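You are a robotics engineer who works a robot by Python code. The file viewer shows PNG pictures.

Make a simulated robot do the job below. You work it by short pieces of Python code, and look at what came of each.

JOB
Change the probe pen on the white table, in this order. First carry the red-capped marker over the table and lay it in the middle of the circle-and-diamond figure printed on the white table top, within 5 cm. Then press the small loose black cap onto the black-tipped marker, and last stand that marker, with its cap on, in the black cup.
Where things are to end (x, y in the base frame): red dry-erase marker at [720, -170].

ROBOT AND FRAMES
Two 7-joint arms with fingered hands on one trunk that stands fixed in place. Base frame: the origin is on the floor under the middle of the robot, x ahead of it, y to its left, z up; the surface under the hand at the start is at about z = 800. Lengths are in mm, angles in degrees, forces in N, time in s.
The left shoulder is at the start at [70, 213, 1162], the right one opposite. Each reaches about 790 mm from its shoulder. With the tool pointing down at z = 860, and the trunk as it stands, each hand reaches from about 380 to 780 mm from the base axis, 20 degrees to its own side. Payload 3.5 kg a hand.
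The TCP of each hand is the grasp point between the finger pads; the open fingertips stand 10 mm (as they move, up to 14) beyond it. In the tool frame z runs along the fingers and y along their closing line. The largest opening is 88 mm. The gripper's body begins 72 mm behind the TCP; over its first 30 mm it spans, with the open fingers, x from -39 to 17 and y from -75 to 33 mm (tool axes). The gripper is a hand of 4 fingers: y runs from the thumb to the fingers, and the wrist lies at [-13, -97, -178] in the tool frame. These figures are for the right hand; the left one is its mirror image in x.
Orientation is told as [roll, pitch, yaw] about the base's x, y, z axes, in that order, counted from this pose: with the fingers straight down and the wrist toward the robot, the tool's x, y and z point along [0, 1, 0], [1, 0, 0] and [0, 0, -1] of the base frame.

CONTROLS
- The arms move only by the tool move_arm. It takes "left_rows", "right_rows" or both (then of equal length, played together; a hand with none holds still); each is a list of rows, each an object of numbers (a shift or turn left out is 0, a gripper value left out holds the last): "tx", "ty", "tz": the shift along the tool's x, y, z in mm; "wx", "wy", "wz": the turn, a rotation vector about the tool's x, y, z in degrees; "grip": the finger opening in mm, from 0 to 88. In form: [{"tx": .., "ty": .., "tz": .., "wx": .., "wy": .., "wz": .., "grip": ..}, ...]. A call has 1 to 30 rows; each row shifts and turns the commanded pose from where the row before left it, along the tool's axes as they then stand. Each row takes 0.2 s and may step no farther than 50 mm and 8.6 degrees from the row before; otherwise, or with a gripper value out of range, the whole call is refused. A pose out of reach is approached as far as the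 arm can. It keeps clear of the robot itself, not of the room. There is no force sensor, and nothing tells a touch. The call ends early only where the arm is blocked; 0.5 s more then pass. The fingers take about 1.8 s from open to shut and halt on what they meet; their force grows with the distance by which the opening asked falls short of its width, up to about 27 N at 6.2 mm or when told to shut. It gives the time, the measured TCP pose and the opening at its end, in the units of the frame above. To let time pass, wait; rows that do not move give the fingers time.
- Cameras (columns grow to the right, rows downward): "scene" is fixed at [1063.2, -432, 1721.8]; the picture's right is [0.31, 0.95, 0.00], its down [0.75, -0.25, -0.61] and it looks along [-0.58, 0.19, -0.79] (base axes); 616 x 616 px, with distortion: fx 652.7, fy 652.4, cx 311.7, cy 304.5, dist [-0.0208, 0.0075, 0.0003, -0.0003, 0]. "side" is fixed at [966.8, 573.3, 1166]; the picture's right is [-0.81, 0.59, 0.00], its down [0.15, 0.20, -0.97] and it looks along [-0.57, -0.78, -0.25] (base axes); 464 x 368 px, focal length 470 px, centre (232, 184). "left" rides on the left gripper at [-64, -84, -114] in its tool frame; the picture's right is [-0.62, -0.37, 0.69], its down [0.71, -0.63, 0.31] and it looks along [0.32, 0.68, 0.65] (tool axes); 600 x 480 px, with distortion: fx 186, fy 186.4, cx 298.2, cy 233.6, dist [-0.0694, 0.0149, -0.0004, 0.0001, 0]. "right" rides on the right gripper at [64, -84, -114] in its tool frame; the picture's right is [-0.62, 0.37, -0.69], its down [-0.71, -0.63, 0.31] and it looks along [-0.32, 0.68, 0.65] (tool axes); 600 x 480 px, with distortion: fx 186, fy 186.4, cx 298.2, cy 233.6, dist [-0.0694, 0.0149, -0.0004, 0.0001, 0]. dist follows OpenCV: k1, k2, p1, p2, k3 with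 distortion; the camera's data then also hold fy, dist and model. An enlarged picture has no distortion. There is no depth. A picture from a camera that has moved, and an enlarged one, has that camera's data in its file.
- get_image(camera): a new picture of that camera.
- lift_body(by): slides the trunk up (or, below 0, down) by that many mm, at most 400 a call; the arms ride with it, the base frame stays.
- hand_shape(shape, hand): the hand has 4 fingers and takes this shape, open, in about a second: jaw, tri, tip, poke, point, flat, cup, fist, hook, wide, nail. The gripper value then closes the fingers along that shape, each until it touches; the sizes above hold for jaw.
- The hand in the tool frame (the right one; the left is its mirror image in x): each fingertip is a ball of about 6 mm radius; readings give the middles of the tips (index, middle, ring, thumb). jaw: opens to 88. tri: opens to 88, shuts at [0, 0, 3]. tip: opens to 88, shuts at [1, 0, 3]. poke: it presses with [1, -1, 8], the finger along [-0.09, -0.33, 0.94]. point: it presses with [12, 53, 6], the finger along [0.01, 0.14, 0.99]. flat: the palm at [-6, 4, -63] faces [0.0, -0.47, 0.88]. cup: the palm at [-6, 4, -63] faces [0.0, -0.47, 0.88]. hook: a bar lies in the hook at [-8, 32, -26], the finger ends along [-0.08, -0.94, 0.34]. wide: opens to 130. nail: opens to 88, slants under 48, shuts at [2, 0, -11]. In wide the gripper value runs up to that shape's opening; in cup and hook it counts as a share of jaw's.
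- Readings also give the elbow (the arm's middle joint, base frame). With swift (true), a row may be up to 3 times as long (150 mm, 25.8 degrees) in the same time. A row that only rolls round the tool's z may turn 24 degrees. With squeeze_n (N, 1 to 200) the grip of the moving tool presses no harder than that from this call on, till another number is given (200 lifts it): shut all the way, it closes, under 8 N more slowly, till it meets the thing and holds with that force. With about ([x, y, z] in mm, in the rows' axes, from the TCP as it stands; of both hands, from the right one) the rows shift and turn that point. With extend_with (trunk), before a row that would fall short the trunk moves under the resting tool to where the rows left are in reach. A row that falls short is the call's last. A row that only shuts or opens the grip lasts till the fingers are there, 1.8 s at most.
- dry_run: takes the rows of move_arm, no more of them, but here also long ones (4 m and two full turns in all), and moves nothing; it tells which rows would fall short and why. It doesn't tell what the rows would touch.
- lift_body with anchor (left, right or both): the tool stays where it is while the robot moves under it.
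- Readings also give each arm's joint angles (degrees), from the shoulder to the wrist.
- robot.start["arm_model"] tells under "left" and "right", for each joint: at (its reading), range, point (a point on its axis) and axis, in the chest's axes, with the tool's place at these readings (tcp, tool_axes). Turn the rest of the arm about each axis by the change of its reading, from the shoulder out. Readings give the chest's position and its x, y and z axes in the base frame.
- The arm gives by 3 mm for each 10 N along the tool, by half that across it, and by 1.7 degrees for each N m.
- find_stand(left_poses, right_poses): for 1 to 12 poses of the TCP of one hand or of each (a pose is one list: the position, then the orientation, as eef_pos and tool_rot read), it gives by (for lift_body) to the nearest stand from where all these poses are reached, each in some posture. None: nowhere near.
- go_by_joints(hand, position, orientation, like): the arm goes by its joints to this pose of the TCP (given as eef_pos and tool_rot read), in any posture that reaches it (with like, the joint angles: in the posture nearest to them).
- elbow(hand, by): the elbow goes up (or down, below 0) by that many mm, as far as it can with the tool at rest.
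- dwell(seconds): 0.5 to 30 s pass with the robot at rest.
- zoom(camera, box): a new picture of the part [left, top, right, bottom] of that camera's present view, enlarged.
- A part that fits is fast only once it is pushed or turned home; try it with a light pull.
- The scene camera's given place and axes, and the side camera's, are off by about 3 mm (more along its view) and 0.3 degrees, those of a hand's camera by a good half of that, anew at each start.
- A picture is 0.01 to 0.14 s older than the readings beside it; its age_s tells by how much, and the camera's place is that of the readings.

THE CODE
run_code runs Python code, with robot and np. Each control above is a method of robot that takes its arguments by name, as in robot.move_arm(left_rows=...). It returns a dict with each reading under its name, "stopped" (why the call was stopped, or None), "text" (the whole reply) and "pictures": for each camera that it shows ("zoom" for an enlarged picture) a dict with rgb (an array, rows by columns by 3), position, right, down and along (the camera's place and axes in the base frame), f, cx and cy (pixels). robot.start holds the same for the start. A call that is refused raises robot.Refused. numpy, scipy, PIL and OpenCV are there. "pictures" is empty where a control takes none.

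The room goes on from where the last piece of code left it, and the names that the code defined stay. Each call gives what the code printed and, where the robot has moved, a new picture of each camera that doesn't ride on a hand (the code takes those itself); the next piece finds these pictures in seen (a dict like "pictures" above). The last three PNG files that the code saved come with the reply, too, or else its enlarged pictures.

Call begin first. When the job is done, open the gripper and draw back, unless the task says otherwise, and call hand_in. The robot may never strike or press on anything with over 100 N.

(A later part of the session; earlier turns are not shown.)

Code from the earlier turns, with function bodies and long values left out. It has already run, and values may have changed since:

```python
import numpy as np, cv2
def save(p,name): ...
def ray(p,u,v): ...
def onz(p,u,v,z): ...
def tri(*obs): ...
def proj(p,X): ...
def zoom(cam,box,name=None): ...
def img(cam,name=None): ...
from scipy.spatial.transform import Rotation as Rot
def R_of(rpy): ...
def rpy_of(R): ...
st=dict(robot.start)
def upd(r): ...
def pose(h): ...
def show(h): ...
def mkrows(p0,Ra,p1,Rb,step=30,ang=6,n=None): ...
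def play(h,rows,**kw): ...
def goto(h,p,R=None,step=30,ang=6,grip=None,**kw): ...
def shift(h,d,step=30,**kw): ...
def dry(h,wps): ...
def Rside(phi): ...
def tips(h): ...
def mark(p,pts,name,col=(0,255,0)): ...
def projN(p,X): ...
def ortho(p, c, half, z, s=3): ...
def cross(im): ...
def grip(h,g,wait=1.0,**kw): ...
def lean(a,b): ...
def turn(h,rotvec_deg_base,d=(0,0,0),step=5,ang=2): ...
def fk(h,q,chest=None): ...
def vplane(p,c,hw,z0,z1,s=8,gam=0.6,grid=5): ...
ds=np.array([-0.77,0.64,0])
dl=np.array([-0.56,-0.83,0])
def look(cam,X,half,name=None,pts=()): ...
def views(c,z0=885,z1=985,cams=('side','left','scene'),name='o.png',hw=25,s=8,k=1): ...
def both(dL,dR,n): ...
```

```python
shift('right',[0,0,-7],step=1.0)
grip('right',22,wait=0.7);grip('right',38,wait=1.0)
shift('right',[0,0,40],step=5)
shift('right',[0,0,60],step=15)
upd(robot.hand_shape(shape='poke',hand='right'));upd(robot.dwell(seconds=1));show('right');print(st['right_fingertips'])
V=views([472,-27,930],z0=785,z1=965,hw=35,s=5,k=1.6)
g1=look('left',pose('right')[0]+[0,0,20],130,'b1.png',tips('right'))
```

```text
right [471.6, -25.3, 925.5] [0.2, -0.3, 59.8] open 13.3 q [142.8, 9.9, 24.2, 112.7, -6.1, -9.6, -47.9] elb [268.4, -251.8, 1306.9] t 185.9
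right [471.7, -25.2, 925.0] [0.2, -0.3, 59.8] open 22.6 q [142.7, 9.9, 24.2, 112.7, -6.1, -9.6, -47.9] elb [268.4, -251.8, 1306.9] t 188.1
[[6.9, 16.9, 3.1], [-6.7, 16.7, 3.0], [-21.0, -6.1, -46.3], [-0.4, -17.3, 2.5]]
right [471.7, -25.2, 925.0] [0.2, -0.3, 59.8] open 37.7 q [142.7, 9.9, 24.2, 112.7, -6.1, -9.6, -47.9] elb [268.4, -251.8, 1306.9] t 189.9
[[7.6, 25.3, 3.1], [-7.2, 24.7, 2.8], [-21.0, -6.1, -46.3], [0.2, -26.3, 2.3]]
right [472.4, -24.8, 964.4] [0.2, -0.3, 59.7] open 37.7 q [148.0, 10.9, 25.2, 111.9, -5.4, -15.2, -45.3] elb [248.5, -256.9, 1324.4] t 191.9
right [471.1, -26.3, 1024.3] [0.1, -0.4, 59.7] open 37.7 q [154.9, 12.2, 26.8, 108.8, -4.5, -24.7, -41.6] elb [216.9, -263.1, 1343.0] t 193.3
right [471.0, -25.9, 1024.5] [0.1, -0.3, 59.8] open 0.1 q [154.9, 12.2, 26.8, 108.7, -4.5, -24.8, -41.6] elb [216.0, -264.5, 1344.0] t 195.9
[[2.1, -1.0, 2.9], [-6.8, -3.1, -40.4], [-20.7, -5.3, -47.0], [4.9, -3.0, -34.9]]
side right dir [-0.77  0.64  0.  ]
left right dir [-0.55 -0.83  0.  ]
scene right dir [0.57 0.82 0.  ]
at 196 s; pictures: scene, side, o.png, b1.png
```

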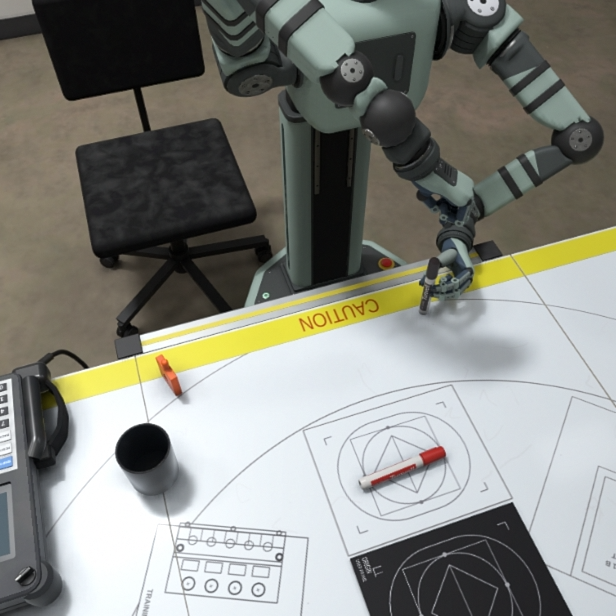

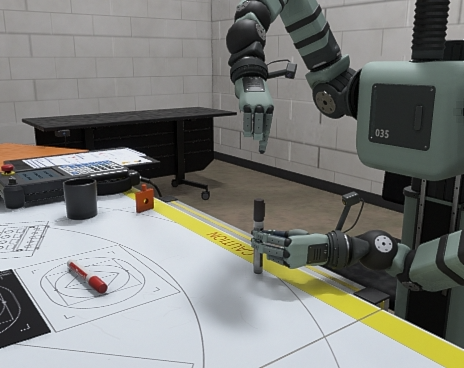

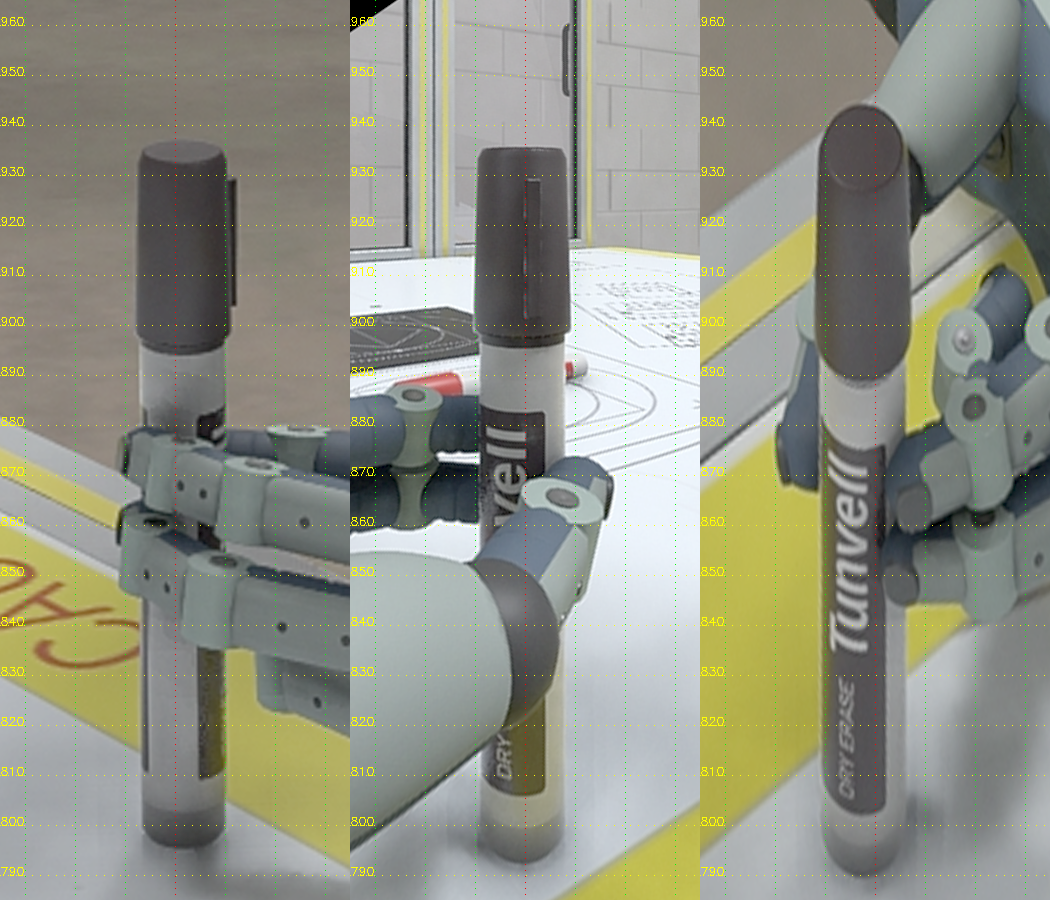

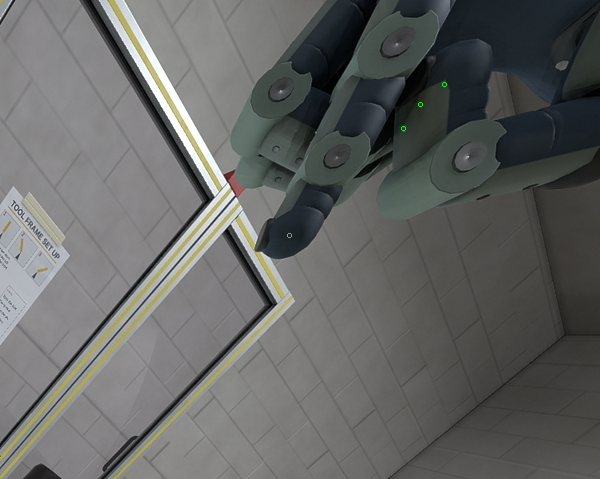

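```python
fd=np.array([-0.09,-0.33,0.94]);fd/=np.linalg.norm(fd)
Rb=R_of([0,0,60]);w=Rb@fd;axr=np.cross(w,[0,0,-1]);angr=np.arcsin(np.linalg.norm(axr))
Rp=Rot.from_rotvec(axr/np.linalg.norm(axr)*angr).as_matrix()@Rb
print(Rp@fd,rpy_of(Rp))
capTop=np.array([472.2,-25.3,937.5])
tipT=np.array([2,-1,3.])
tgt=capTop+[0,0,6+12]-Rp@tipT
dry('right',[(tgt+[0,0,40],Rp),(tgt,Rp),(tgt-[0,0,30],Rp)])
goto('right',tgt+[0,0,35],Rp,step=10,ang=3)
goto('right',tgt,Rp,step=6,ang=3)
upd(robot.dwell(seconds=0.5))
V=views([472,-27,930],z0=900,z1=1020,hw=30,s=6,k=1.3)
```

```text
[-2.41191156e-17 -1.02346909e-16 -1.00000000e+00] [  5.46909497 -19.26276941  59.07120505]
every row is in reach
right fingertips at the last pose, as now bent (base frame): [[473.0, -25.0, 926.0], [477.0, -45.0, 964.0], [487.0, -56.0, 968.0], [467.0, -37.0, 960.0]]
right [475.8, -26.9, 994.4] [5.4, -19.3, 58.9] open 0.1 q [145.8, 25.4, 23.1, 117.3, -16.6, -7.2, -53.4] elb [242.7, -327.7, 1301.0] t 197.7
right [475.0, -25.2, 956.5] [5.5, -19.1, 59.3] open 0.1 q [140.3, 24.8, 22.2, 117.7, -18.6, -3.4, -57.8] elb [265.5, -323.9, 1283.3] t 199.3
side right dir [-0.77  0.64  0.  ]
left right dir [-0.56 -0.83  0.  ]
scene right dir [0.57 0.82 0.  ]
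at 200 s; pictures: scene, side, o.png
```

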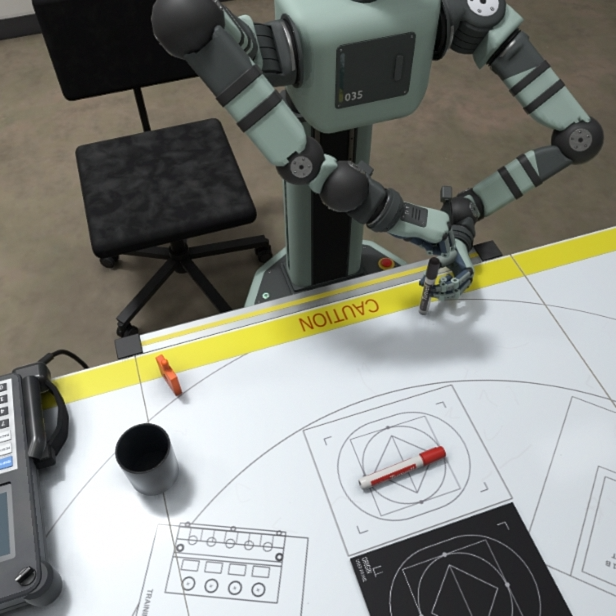

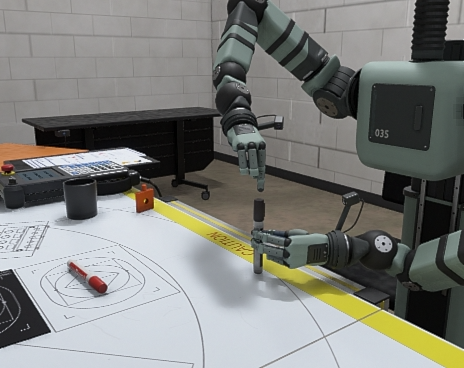

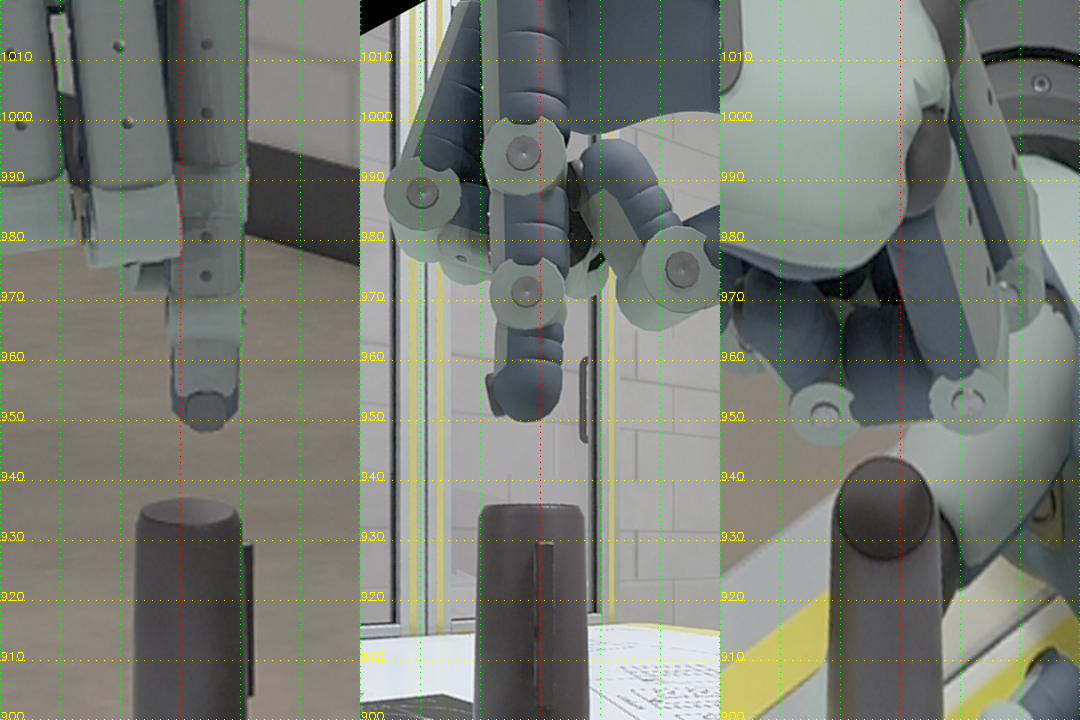

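```python
shift('right',-2.6*ds+0.6*dl+[0,0,-8],step=2)
shift('right',[0,0,-5],step=1.2)
upd(robot.dwell(seconds=0.5))
V=views([472,-27,930],z0=880,z1=1000,hw=30,s=6,k=1.3,cams=('side','left'))
```

```text
right [476.0, -27.4, 949.3] [5.5, -19.3, 59.3] open 0.1 q [139.0, 24.9, 21.9, 117.2, -19.2, -3.1, -58.8] elb [270.1, -328.3, 1279.6] t 201.1
right [476.1, -27.3, 945.1] [5.5, -19.2, 59.4] open 0.1 q [138.1, 24.8, 21.7, 117.2, -19.5, -2.6, -59.4] elb [270.8, -328.0, 1274.9] t 202.4
side right dir [-0.77  0.64  0.  ]
left right dir [-0.56 -0.83  0.  ]
at 203 s; pictures: scene, side, o.png
```

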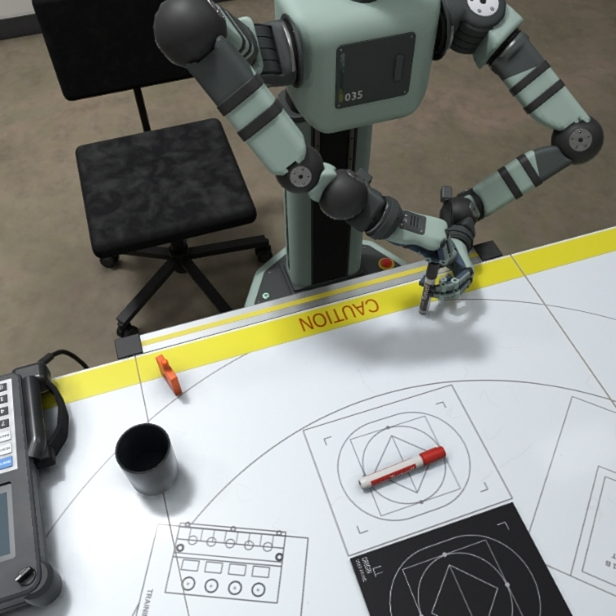

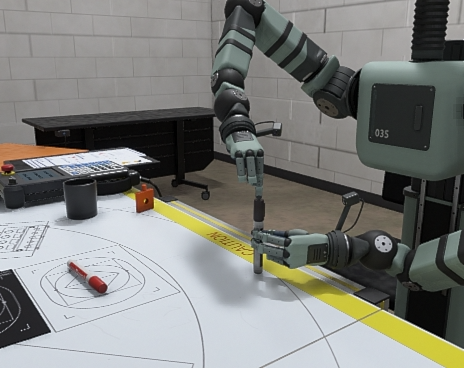

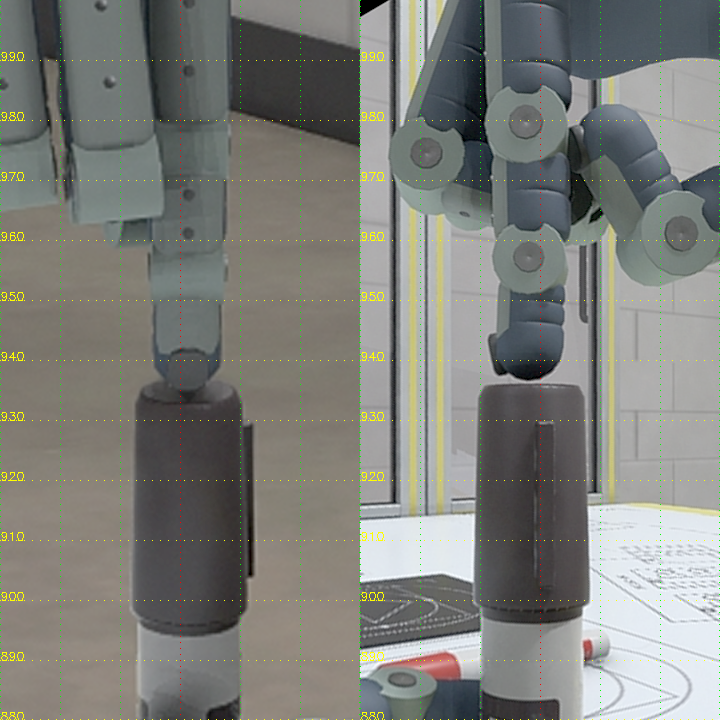

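```python
shift('right',[0,0,-7],step=1.0)
upd(robot.dwell(seconds=0.5));show('right');print(st['right_fingertips'])
V=views([472,-27,930],z0=880,z1=1000,hw=30,s=6,k=1.3,cams=('side','left'))
```

```text
right [476.6, -26.9, 943.1] [5.4, -19.5, 59.4] open 0.1 q [137.5, 24.9, 21.6, 117.1, -20.0, -2.2, -60.1] elb [276.2, -326.5, 1274.7] t 204.8
right [476.2, -27.1, 943.4] [5.4, -19.6, 59.4] open 0.1 q [137.6, 24.9, 21.6, 117.2, -20.0, -2.2, -60.1] elb [272.0, -327.7, 1274.4] t 205.3
[[1.8, 2.4, 3.6], [-6.8, -3.1, -40.4], [-20.7, -5.3, -47.0], [5.1, -3.2, -34.3]]
side right dir [-0.77  0.64  0.  ]
left right dir [-0.56 -0.83  0.  ]
at 205 s; pictures: scene, side, o.png
```

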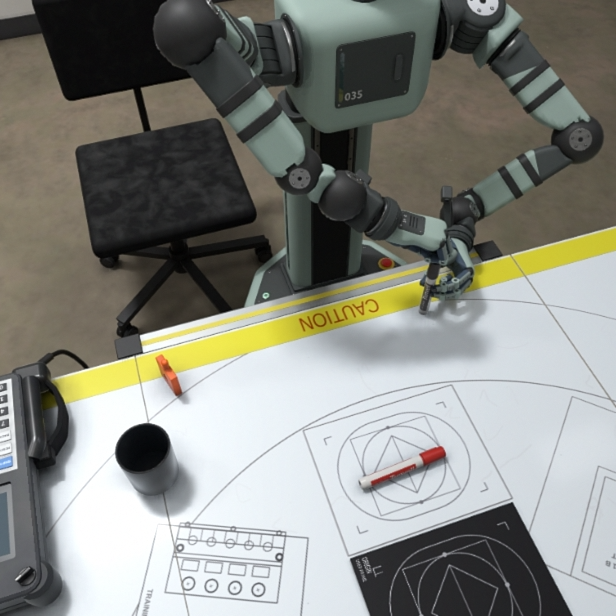

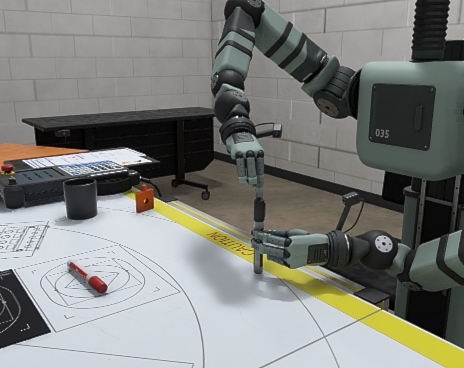

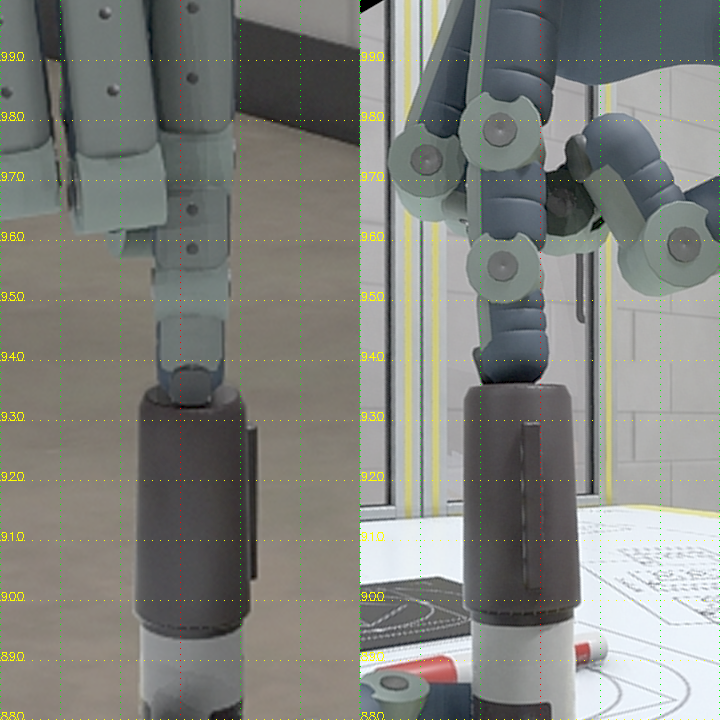

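```python
shift('right',[0,0,10],step=1.5)
shift('right',[0,0,70],step=15)
upd(robot.hand_shape(shape='flat',hand='right'));upd(robot.dwell(seconds=1));show('right');print(st['right_fingertips'])
pn=np.array([0,-0.47,0.88]);pn/=np.linalg.norm(pn);palm=np.array([-6,4,-63.])
Rb=R_of([0,0,60]);w=Rb@pn;axr=np.cross(w,[0,0,-1]);angr=np.arcsin(np.linalg.norm(axr))
Rf=Rot.from_rotvec(axr/np.linalg.norm(axr)*angr).as_matrix()@Rb
tgt=capTop-Rf@palm;print(tgt,rpy_of(Rf))
dry('right',[(tgt+[0,0,110],Rf),(tgt+[0,0,20],Rf),(tgt-[0,0,20],Rf)])
goto('right',tgt+[0,0,110],Rf,step=12,ang=3);print(st['right_fingertips'])
P,Rt=fk('right',st['right_joint angles']);print(P[3:].round(0).tolist())
pp=pose('right')[0]+pose('right')[1]@palm
g1=look('left',pp,150,'b1.png',[pp])
g2=look('side',pp-[0,0,40],90,'b2.png',[pp])
```

```text
right [478.0, -27.1, 948.5] [5.3, -19.4, 59.2] open 0.1 q [138.7, 24.8, 21.8, 117.1, -19.4, -3.0, -59.0] elb [270.0, -327.8, 1275.8] t 207.2
right [475.5, -26.7, 1018.1] [5.4, -19.3, 59.3] open 0.1 q [148.6, 26.0, 24.5, 116.0, -15.1, -10.9, -51.0] elb [232.8, -335.4, 1310.1] t 208.7
right [475.2, -26.9, 1018.1] [5.5, -19.3, 59.3] open 0.1 q [148.7, 26.1, 24.5, 116.1, -15.1, -10.8, -51.0] elb [232.8, -335.4, 1310.1] t 210.6
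[[10.9, 80.0, -19.1], [-8.9, 89.2, -15.7], [-27.0, 81.7, -20.0], [32.5, 49.1, -39.2]]
[4.80079612e+02 3.47888005e-01 8.80044821e+02] [-6.36110936e-15 -2.81062698e+01  6.00000000e+01]
every row is in reach
right fingertips at the last pose, as now bent (base frame): [[503.0, 59.0, 914.0], [525.0, 57.0, 915.0], [536.0, 41.0, 915.0], [465.0, 38.0, 916.0]]
right [480.0, -0.6, 989.4] [0.0, -27.8, 59.9] open 0.1 q [141.1, 25.5, 25.5, 120.8, -20.8, 6.5, -61.2] elb [261.9, -328.0, 1286.1] t 211.8
[[9.4, 81.2, -20.2], [-8.9, 89.2, -15.7], [-27.0, 81.7, -20.0], [34.1, 48.0, -40.0]]
[[261.0, -326.0, 1286.0], [379.0, -209.0, 1137.0], [405.0, -150.0, 1102.0], [430.0, -107.0, 1079.0], [478.0, 2.0, 990.0]]
at 212 s; pictures: scene, side, b1.png, b2.png
```

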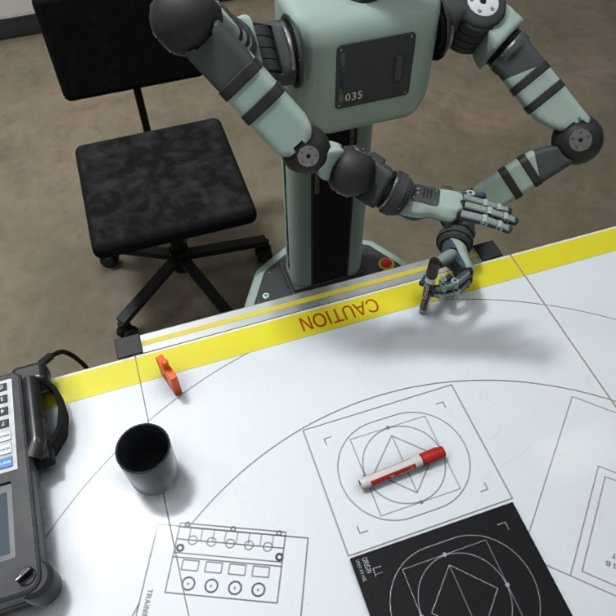

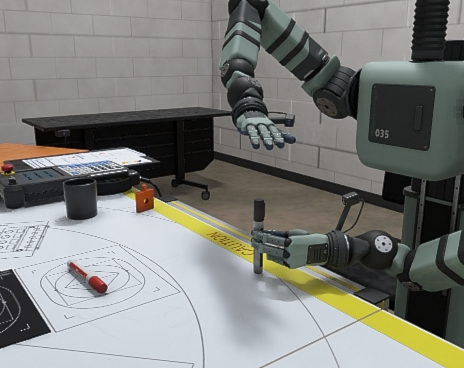

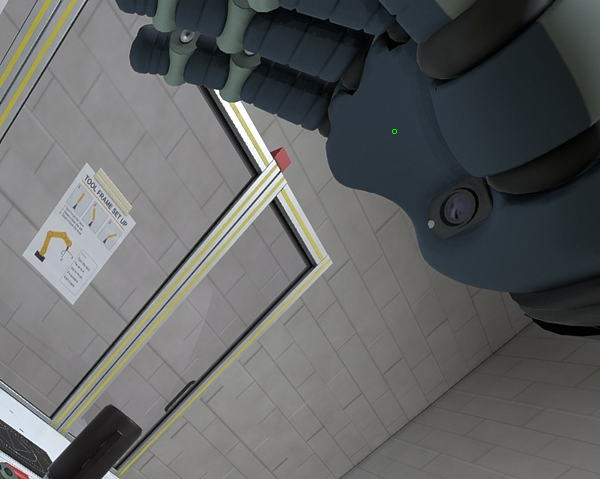

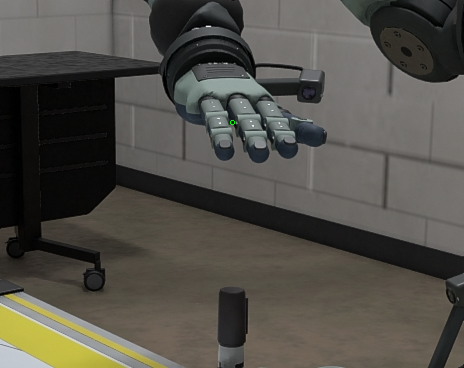

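```python
goto('right',tgt+[0,0,45],Rf,step=12,ang=3)
goto('right',tgt+[0,0,20],Rf,step=6,ang=3)
upd(robot.dwell(seconds=0.5))
pp=pose('right')[0]+pose('right')[1]@palm;print(pp)
V=views([472,-27,930],z0=890,z1=1000,hw=50,s=5,k=1.4,cams=('side','left'))
g1=look('left',[472,-26,945],130,'b1.png',[pp])
g2=look('right',[472,-26,940],130,'b2.png',[pp])
```

```text
right [482.0, 1.4, 925.0] [0.2, -28.3, 59.8] open 0.1 q [129.4, 24.6, 24.1, 119.5, -26.5, 12.0, -70.5] elb [298.3, -325.5, 1244.4] t 213.4
right [479.6, 0.2, 900.5] [-0.3, -27.9, 60.6] open 0.1 q [125.1, 24.0, 23.4, 118.5, -28.6, 13.3, -74.4] elb [309.4, -323.2, 1225.7] t 214.7
[471.79654936 -25.39912541 958.27595493]
side right dir [-0.77  0.64  0.  ]
left right dir [-0.56 -0.83  0.  ]
at 215 s; pictures: scene, side, o.png, b1.png, b2.png
```

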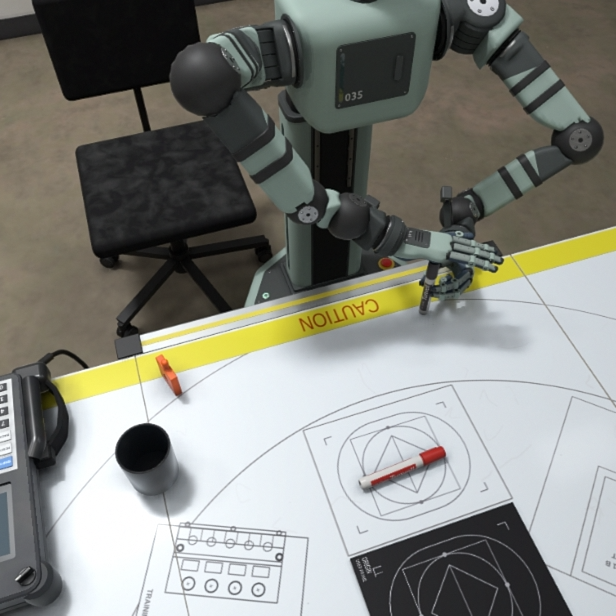

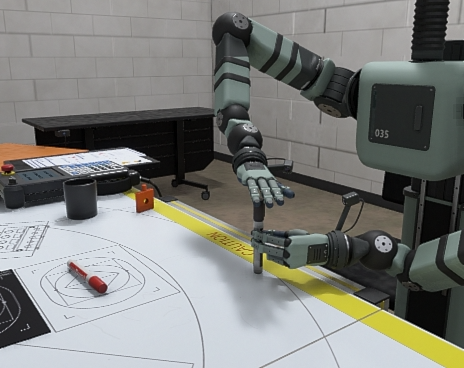

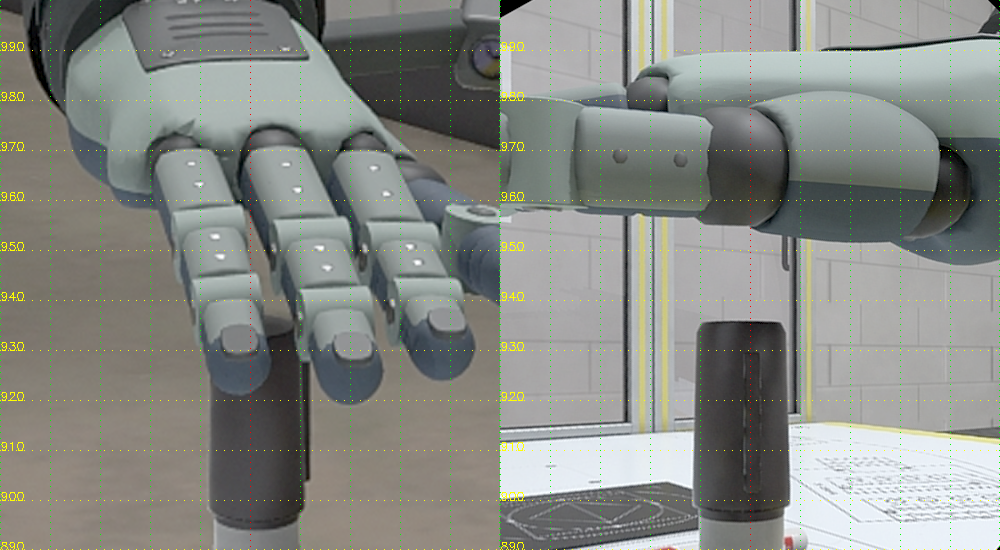

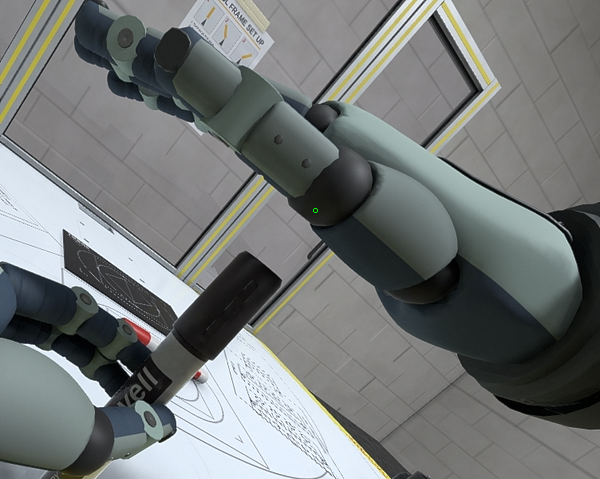

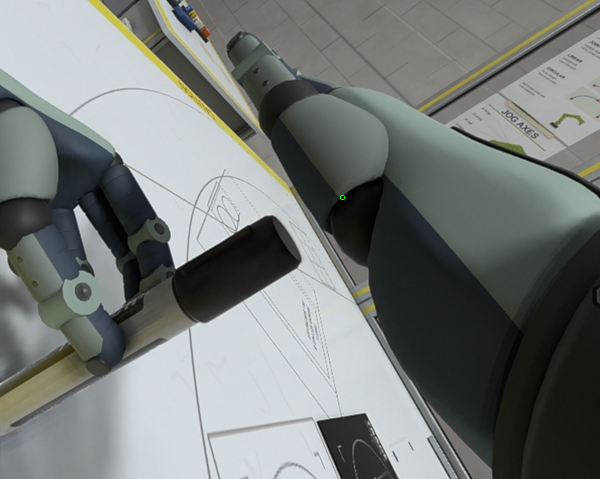

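```python
def palmpt():
    p,R=pose('right');return p+R@palm
z0=palmpt()[2];cmd=z0
for dz in (-16,-4,-4,-3):
    p,R=pose('right');r=play('right',mkrows(p,R,p+[0,0,dz],R,step=2 if dz<-5 else 1));cmd+=dz
    upd(robot.dwell(seconds=0.5))
    print('cmd',round(cmd,1),'palm',palmpt().round(1),st['right_tool_rot'],'left',st['left_eef_pos'],st['left_opening'])
    if r.get('stopped'):break
V=views([472,-27,930],z0=785,z1=965,hw=35,s=5,k=1.6,cams=('side','left'))
```

```text
cmd 942.3 palm [472.  -24.1 941.9] [-0.3, -27.9, 60.6] left [473.7, -24.3, 869.8] 9.0
cmd 938.3 palm [472.1 -24.1 937. ] [-0.3, -27.9, 60.6] left [473.7, -24.3, 869.8] 9.0
cmd 934.3 palm [470.5 -25.4 934. ] [-0.3, -27.9, 60.6] left [473.7, -24.3, 869.8] 9.3
cmd 931.3 palm [470.9 -24.7 933.3] [-0.4, -27.9, 60.6] left [473.5, -24.1, 869.8] 9.3
side right dir [-0.77  0.64  0.  ]
left right dir [-0.56 -0.83  0.  ]
at 222 s; pictures: scene, side, o.png
```

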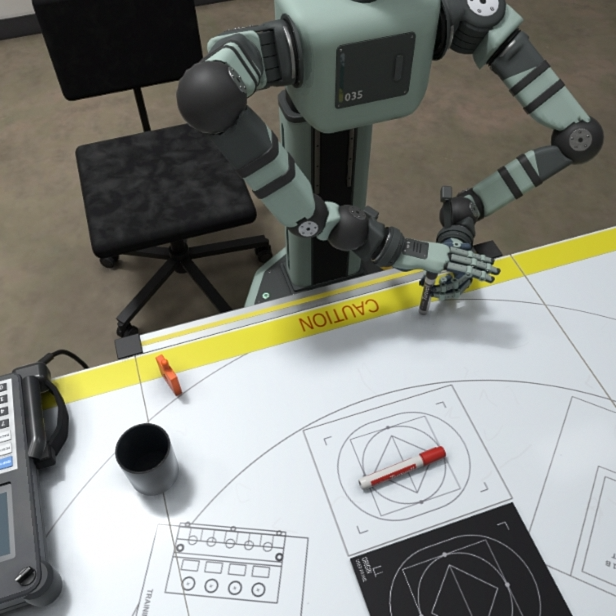

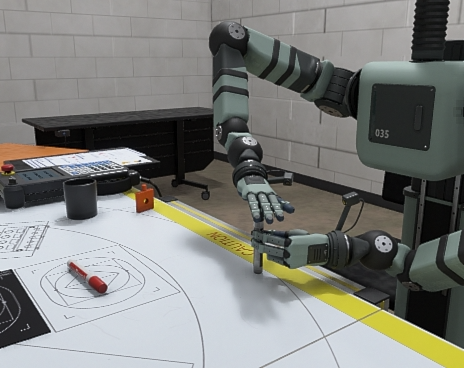

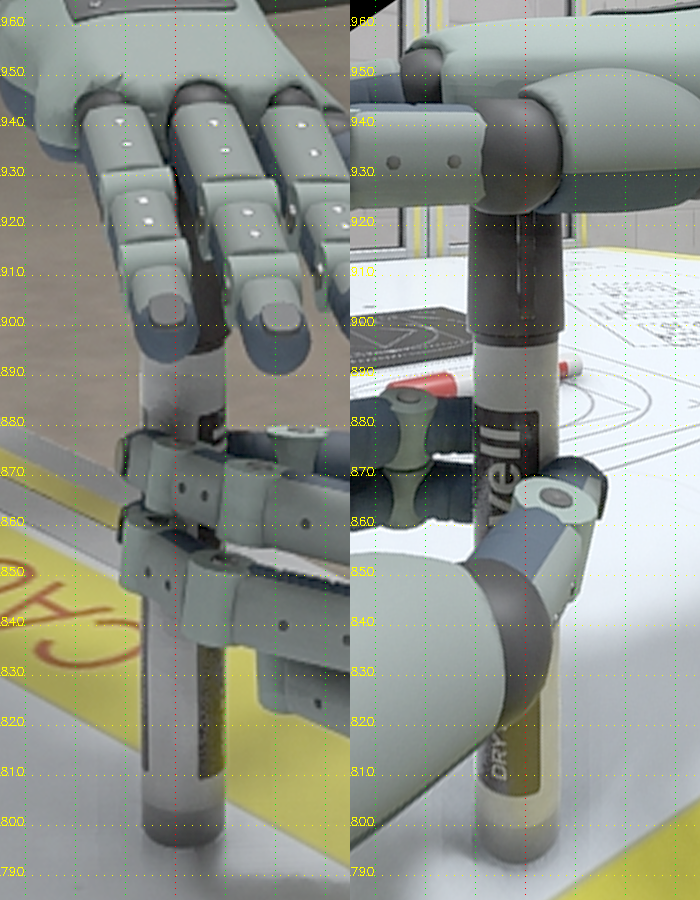

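```python
ref=palmpt()
for dz in (-3,-3,-3):
    p,R=pose('right');r=play('right',mkrows(p,R,p+[0,0,dz],R,step=1));cmd+=dz
    if r.get('stopped'):break
    upd(robot.dwell(seconds=0.5))
    q=palmpt();print('cmd',round(cmd,1),'palm',q.round(1),st['right_tool_rot'],'left',st['left_eef_pos'],st['left_opening'])
    if np.linalg.norm((q-ref)[:2])>5 or q[2]<ref[2]-4:print('drift');break
V=views([472,-27,930],z0=785,z1=965,hw=35,s=5,k=1.6,cams=('side','left'))
```

```text
cmd 928.3 palm [470.3 -23.5 932.1] [-0.4, -28.0, 60.6] left [471.0, -23.2, 870.0] 9.3
cmd 925.3 palm [470.  -23.1 932. ] [-0.6, -27.9, 60.7] left [470.8, -23.1, 869.9] 9.3
cmd 922.3 palm [471.8 -24.6 931.5] [-0.8, -28.1, 60.8] left [470.8, -23.4, 870.0] 9.3
side right dir [-0.77  0.64  0.  ]
left right dir [-0.56 -0.83  0.  ]
at 226 s; pictures: scene, side, o.png
```

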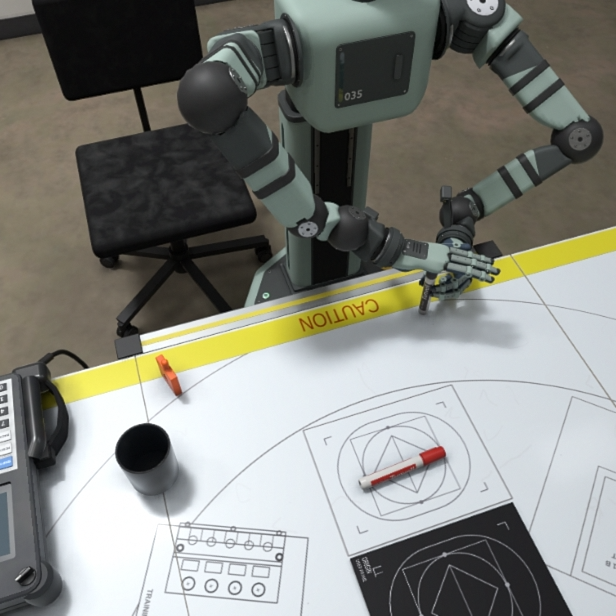

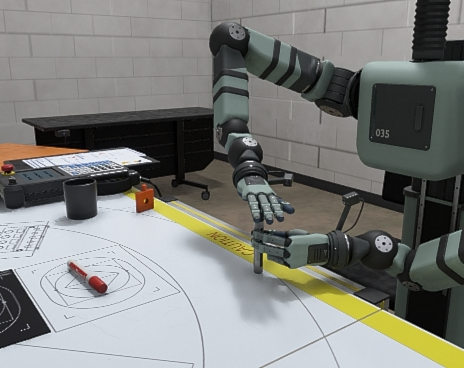

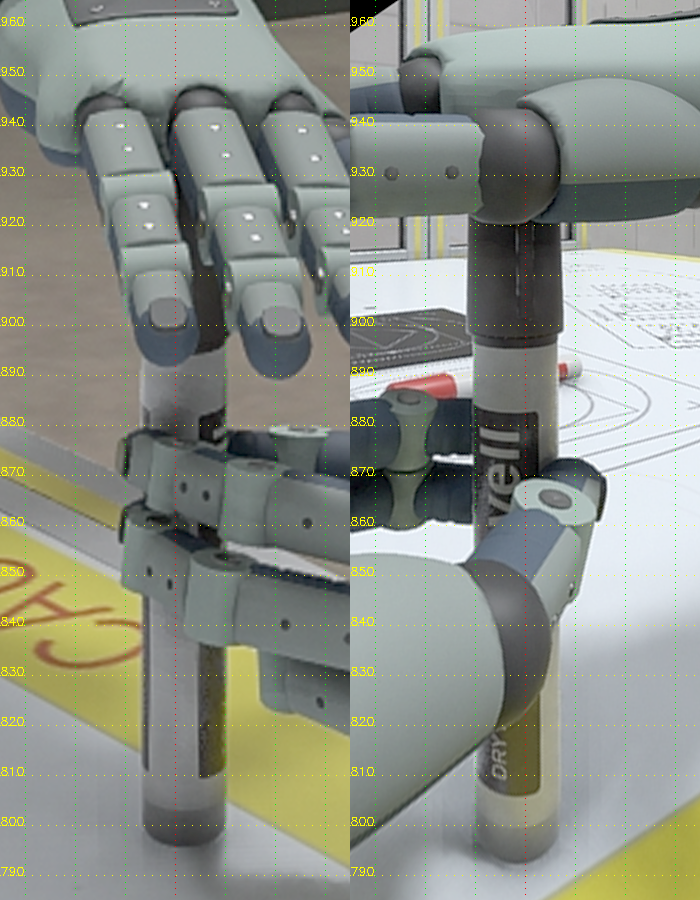

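```python
r=shift('right',[0,0,-2.5],step=1);cmd-=2.5
upd(robot.dwell(seconds=1));print(cmd,palmpt().round(1))
shift('right',[0,0,20],step=1.5)
shift('right',[0,0,25],step=8)
goto('right',[476,-15,1020],Rf,step=15)
goto('right',[472,-25,1020],[0,0,60],step=15,ang=4)
upd(robot.hand_shape(shape='tri',hand='right'))
grip('right',38,squeeze_n=7,wait=1.5)
goto('right',[472,-24.5,960],[0,0,60],step=10)
upd(robot.dwell(seconds=0.5))
V=views([472,-27,930],z0=880,z1=1000,hw=35,s=6,k=1.3,cams=('side','left'))
g1=look('left',[472,-26,900],18,'b1.png')
```

```text
right [480.3, 1.0, 873.9] [-0.8, -28.2, 60.8] open 0.1 q [119.7, 23.1, 22.9, 116.2, -31.4, 14.6, -78.0] elb [324.3, -320.2, 1203.6] t 226.7
919.7759549321205 [472.  -24.3 931.4]
right [478.9, -0.3, 881.5] [-0.2, -27.9, 60.6] open 0.1 q [121.7, 23.5, 22.9, 117.4, -30.5, 14.2, -76.7] elb [317.2, -320.5, 1216.8] t 230.9
right [479.3, 0.3, 907.3] [-0.2, -27.9, 60.6] open 0.1 q [126.5, 23.9, 23.2, 118.9, -28.4, 13.0, -73.3] elb [306.1, -321.6, 1231.9] t 232.0
right [474.8, -15.2, 1019.6] [-0.1, -28.4, 60.0] open 0.1 q [147.1, 28.8, 24.3, 122.5, -19.5, 2.6, -59.5] elb [236.1, -344.9, 1297.6] t 234.2
right [473.1, -24.9, 1019.4] [0.0, -0.1, 59.5] open 0.1 q [154.3, 12.0, 27.1, 108.8, -3.8, -24.1, -41.8] elb [220.2, -259.4, 1343.0] t 236.2
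right [472.3, -23.5, 1021.1] [0.0, 0.0, 59.6] open 38.7 q [154.4, 12.0, 27.2, 108.8, -3.8, -24.2, -41.7] elb [220.2, -259.4, 1343.0] t 240.3
[[7.3, 25.3, 3.1], [-6.7, 25.2, 3.4], [-21.1, -6.0, -46.0], [0.0, -24.6, 2.0]]
right [471.6, -24.2, 959.5] [0.1, 0.0, 60.1] open 38.7 q [147.5, 10.5, 25.2, 111.9, -5.4, -15.0, -45.8] elb [252.8, -257.3, 1321.2] t 242.0
side right dir [-0.77  0.64  0.  ]
left right dir [-0.56 -0.83  0.  ]
at 243 s; pictures: scene, side, o.png, b1.png
```

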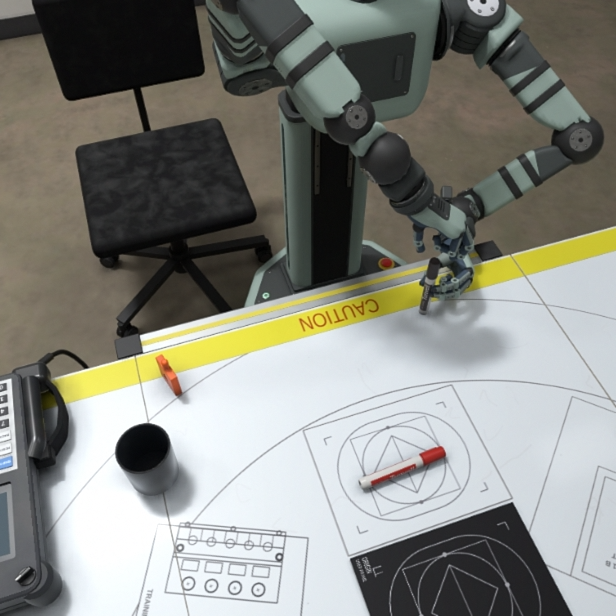

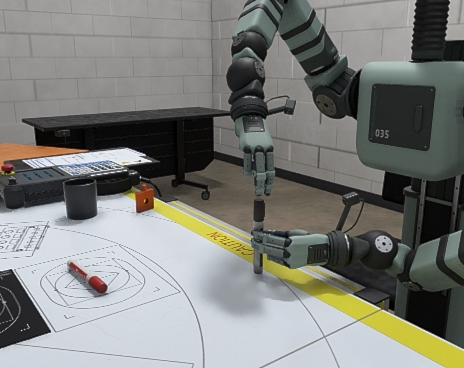

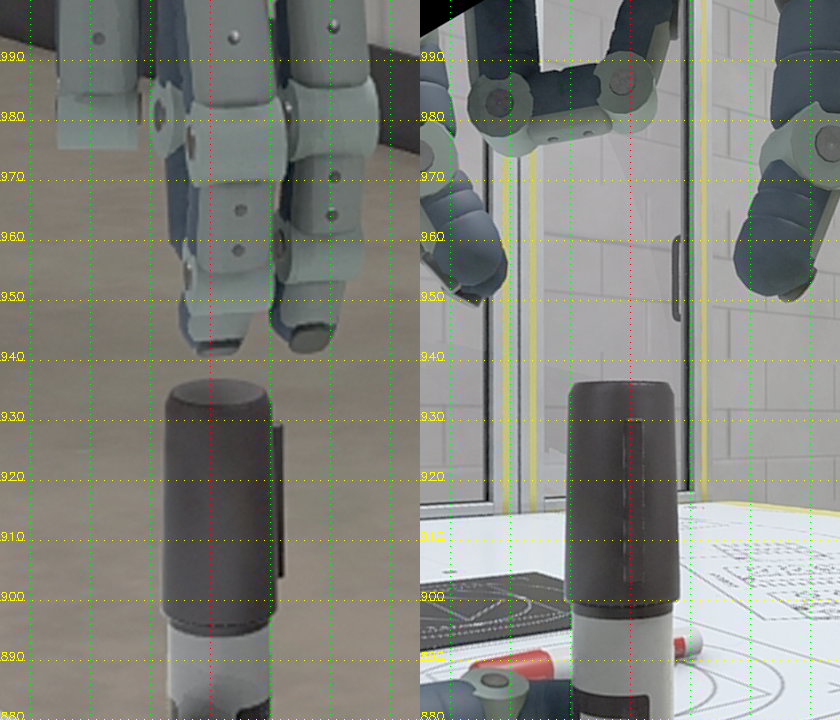

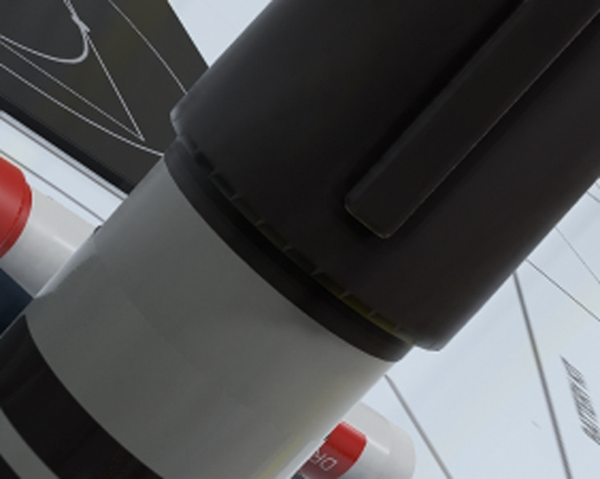

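```python
shift('right',-1.8*ds+[0,0,-34],step=5)
grip('right',24,wait=0.7,squeeze_n=4)
grip('right',0,squeeze_n=4,wait=2.5)
V=views([472,-27,930],z0=860,z1=960,cams=('side','left'),name='o1.png')
shift('right',[0,0,4],step=1.0)
upd(robot.dwell(seconds=0.5));show('right');show('left');print(st['left_fingertips'],st['right_fingertips'])
V=views([472,-27,930],z0=860,z1=960,cams=('side','left'))
```

```text
right [473.6, -26.1, 923.6] [0.1, 0.0, 60.1] open 38.7 q [142.7, 9.7, 23.9, 112.4, -6.3, -10.0, -48.2] elb [269.0, -250.8, 1304.8] t 244.2
right [473.5, -26.2, 923.9] [0.1, 0.0, 60.1] open 25.3 q [142.7, 9.7, 23.9, 112.4, -6.3, -10.0, -48.2] elb [269.0, -250.8, 1304.8] t 246.3
[[6.4, 18.1, 2.8], [-6.1, 18.0, 3.5], [-21.1, -6.0, -46.0], [0.1, -19.4, 1.9]]
right [473.5, -26.1, 924.0] [0.0, 0.0, 60.1] open 13.0 q [142.7, 9.7, 23.9, 112.3, -6.3, -10.0, -48.2] elb [269.0, -250.8, 1304.8] t 249.9
[[7.3, 12.8, 2.8], [-6.9, 11.8, 5.7], [-20.9, -4.4, -50.9], [0.3, -14.0, 3.1]]
side right dir [-0.77  0.64  0.  ]
left right dir [-0.56 -0.83  0.  ]
right [473.2, -25.4, 925.5] [0.1, 0.0, 60.1] open 12.3 q [143.0, 9.7, 24.0, 112.2, -6.3, -10.5, -48.1] elb [266.8, -252.2, 1309.3] t 251.2
right [473.3, -24.9, 925.7] [0.1, 0.0, 60.1] open 13.7 q [143.0, 9.7, 24.0, 112.2, -6.2, -10.4, -48.0] elb [266.8, -252.2, 1309.3] t 251.7
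left [473.6, -23.9, 869.6] [-91.0, -2.6, 20.6] open 9.2 q [61.0, 31.4, 57.0, 111.8, -70.2, 28.4, -50.3] elb [295.2, 345.5, 946.5] t 251.7
[[-7.8, 13.0, 2.4], [7.6, 10.5, 3.3], [21.2, -3.7, -55.4], [-0.1, -12.2, 2.7]] [[7.3, 12.8, 2.8], [-6.9, 11.8, 5.7], [-20.6, -5.1, -52.1], [0.2, -13.4, 2.0]]
side right dir [-0.77  0.64  0.  ]
left right dir [-0.56 -0.83  0.  ]
at 252 s; pictures: scene, side, o1.png, o.png
```

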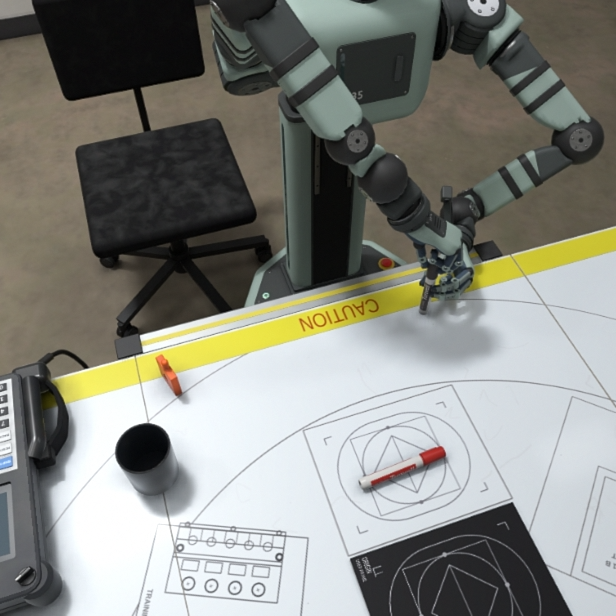

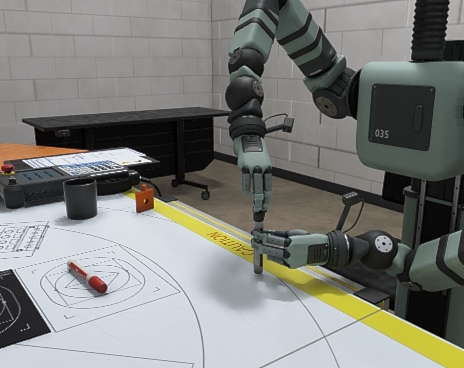

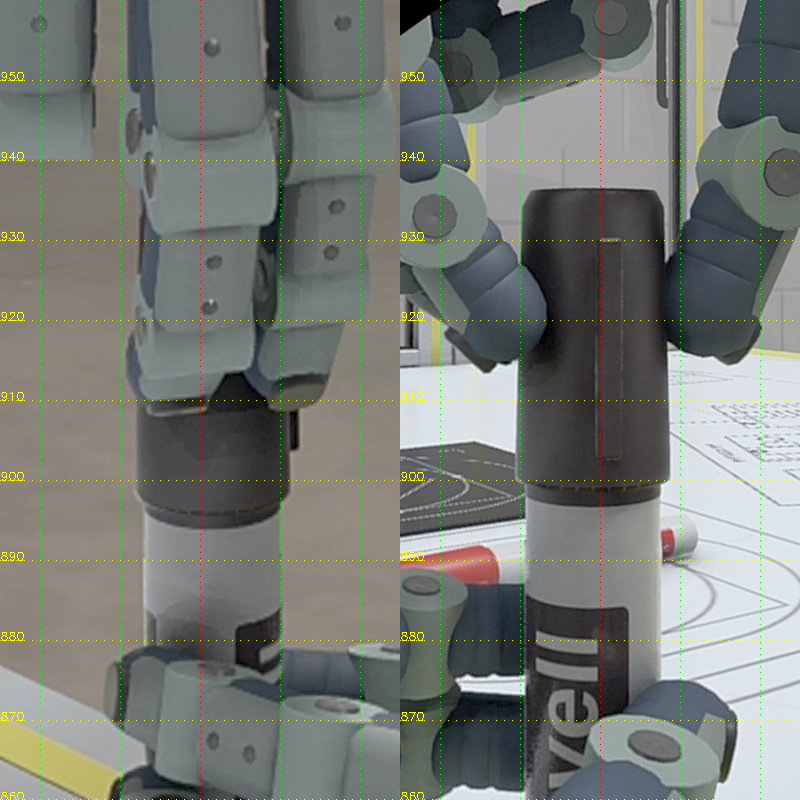

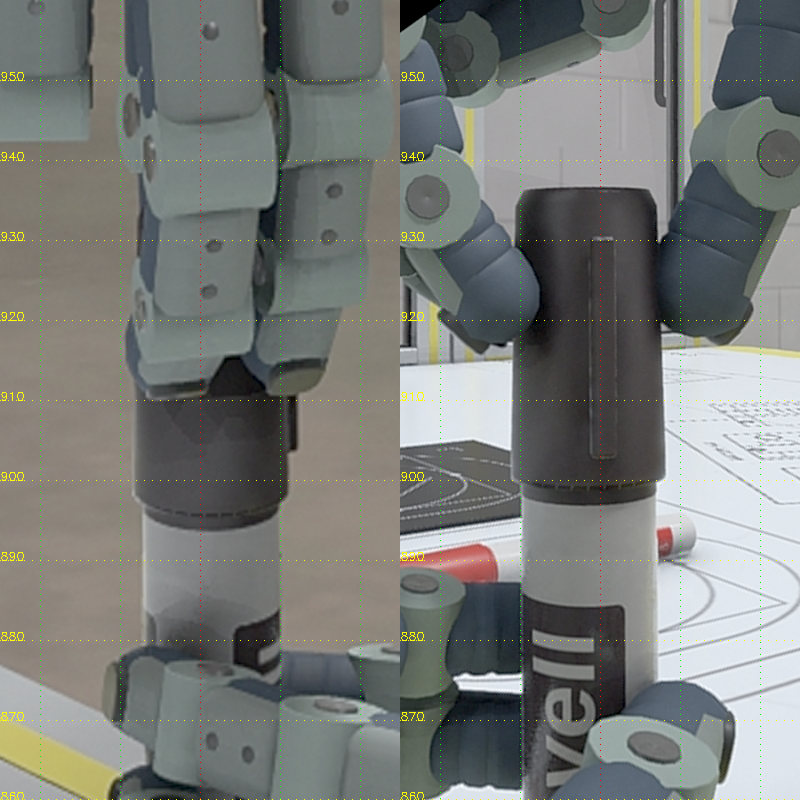

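```python
shift('right',[0,0,-3],step=1.0)
grip('right',0,squeeze_n=8,wait=1)
grip('left',22,wait=0.7);grip('left',50,wait=1.2)
p,R=pose('left')
dry('left',[(p-R[:,2]*45+[0,0,10],R),(p-R[:,2]*75+[0,0,60],R)])
r=shift('left',-R[:,2]*45+[0,0,10],step=8)
P,Rt=fk('left',st['left_joint angles']);print(P[3:].round(0).tolist())
V=views([472,-27,930],z0=785,z1=965,hw=35,s=5,k=1.6)
```

```text
right [473.9, -25.7, 926.4] [0.0, -0.1, 60.1] open 13.9 q [142.9, 9.7, 24.0, 112.3, -6.3, -10.2, -48.1] elb [268.4, -250.4, 1307.1] t 252.3
right [473.8, -25.9, 926.4] [0.1, 0.0, 60.1] open 11.4 q [142.9, 9.7, 23.9, 112.2, -6.3, -10.3, -48.1] elb [268.4, -250.4, 1307.1] t 254.0
[[6.8, 10.5, 3.4], [-7.9, 11.1, 4.2], [-20.9, -2.4, -54.0], [-0.1, -13.3, 3.5]]
left [472.8, -23.6, 869.6] [-90.9, -2.6, 20.6] open 23.1 q [60.8, 31.2, 57.0, 111.7, -70.2, 28.4, -50.4] elb [294.3, 341.5, 946.6] t 256.7
[[-6.9, 16.4, 3.2], [6.9, 17.0, 2.8], [20.8, -6.1, -46.7], [0.5, -18.4, 1.5]]
left [472.8, -23.6, 869.6] [-90.9, -2.6, 20.6] open 48.3 q [60.8, 31.2, 57.0, 111.7, -70.2, 28.4, -50.4] elb [294.3, 341.5, 946.6] t 258.9
[[-7.3, 31.3, 3.0], [6.1, 30.7, 4.6], [20.8, -6.1, -46.7], [-0.2, -31.4, 2.0]]
every row is in reach
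left fingertips at the last pose, as now bent (base frame): [[476.0, 54.0, 937.0], [477.0, 53.0, 923.0], [425.0, 88.0, 906.0], [417.0, 33.0, 927.0]]
left [455.9, 18.3, 878.9] [-90.9, -2.6, 20.6] open 48.3 q [62.6, 39.4, 53.4, 119.3, -71.7, 24.5, -52.0] elb [278.7, 381.2, 964.9] t 260.6
[[278.0, 383.0, 962.0], [258.0, 201.0, 834.0], [302.0, 150.0, 860.0], [348.0, 121.0, 862.0], [454.0, 17.0, 880.0]]
side right dir [-0.77  0.64  0.  ]
left right dir [-0.67 -0.74  0.  ]
scene right dir [0.57 0.82 0.  ]
at 261 s; pictures: scene, side, o.png
```

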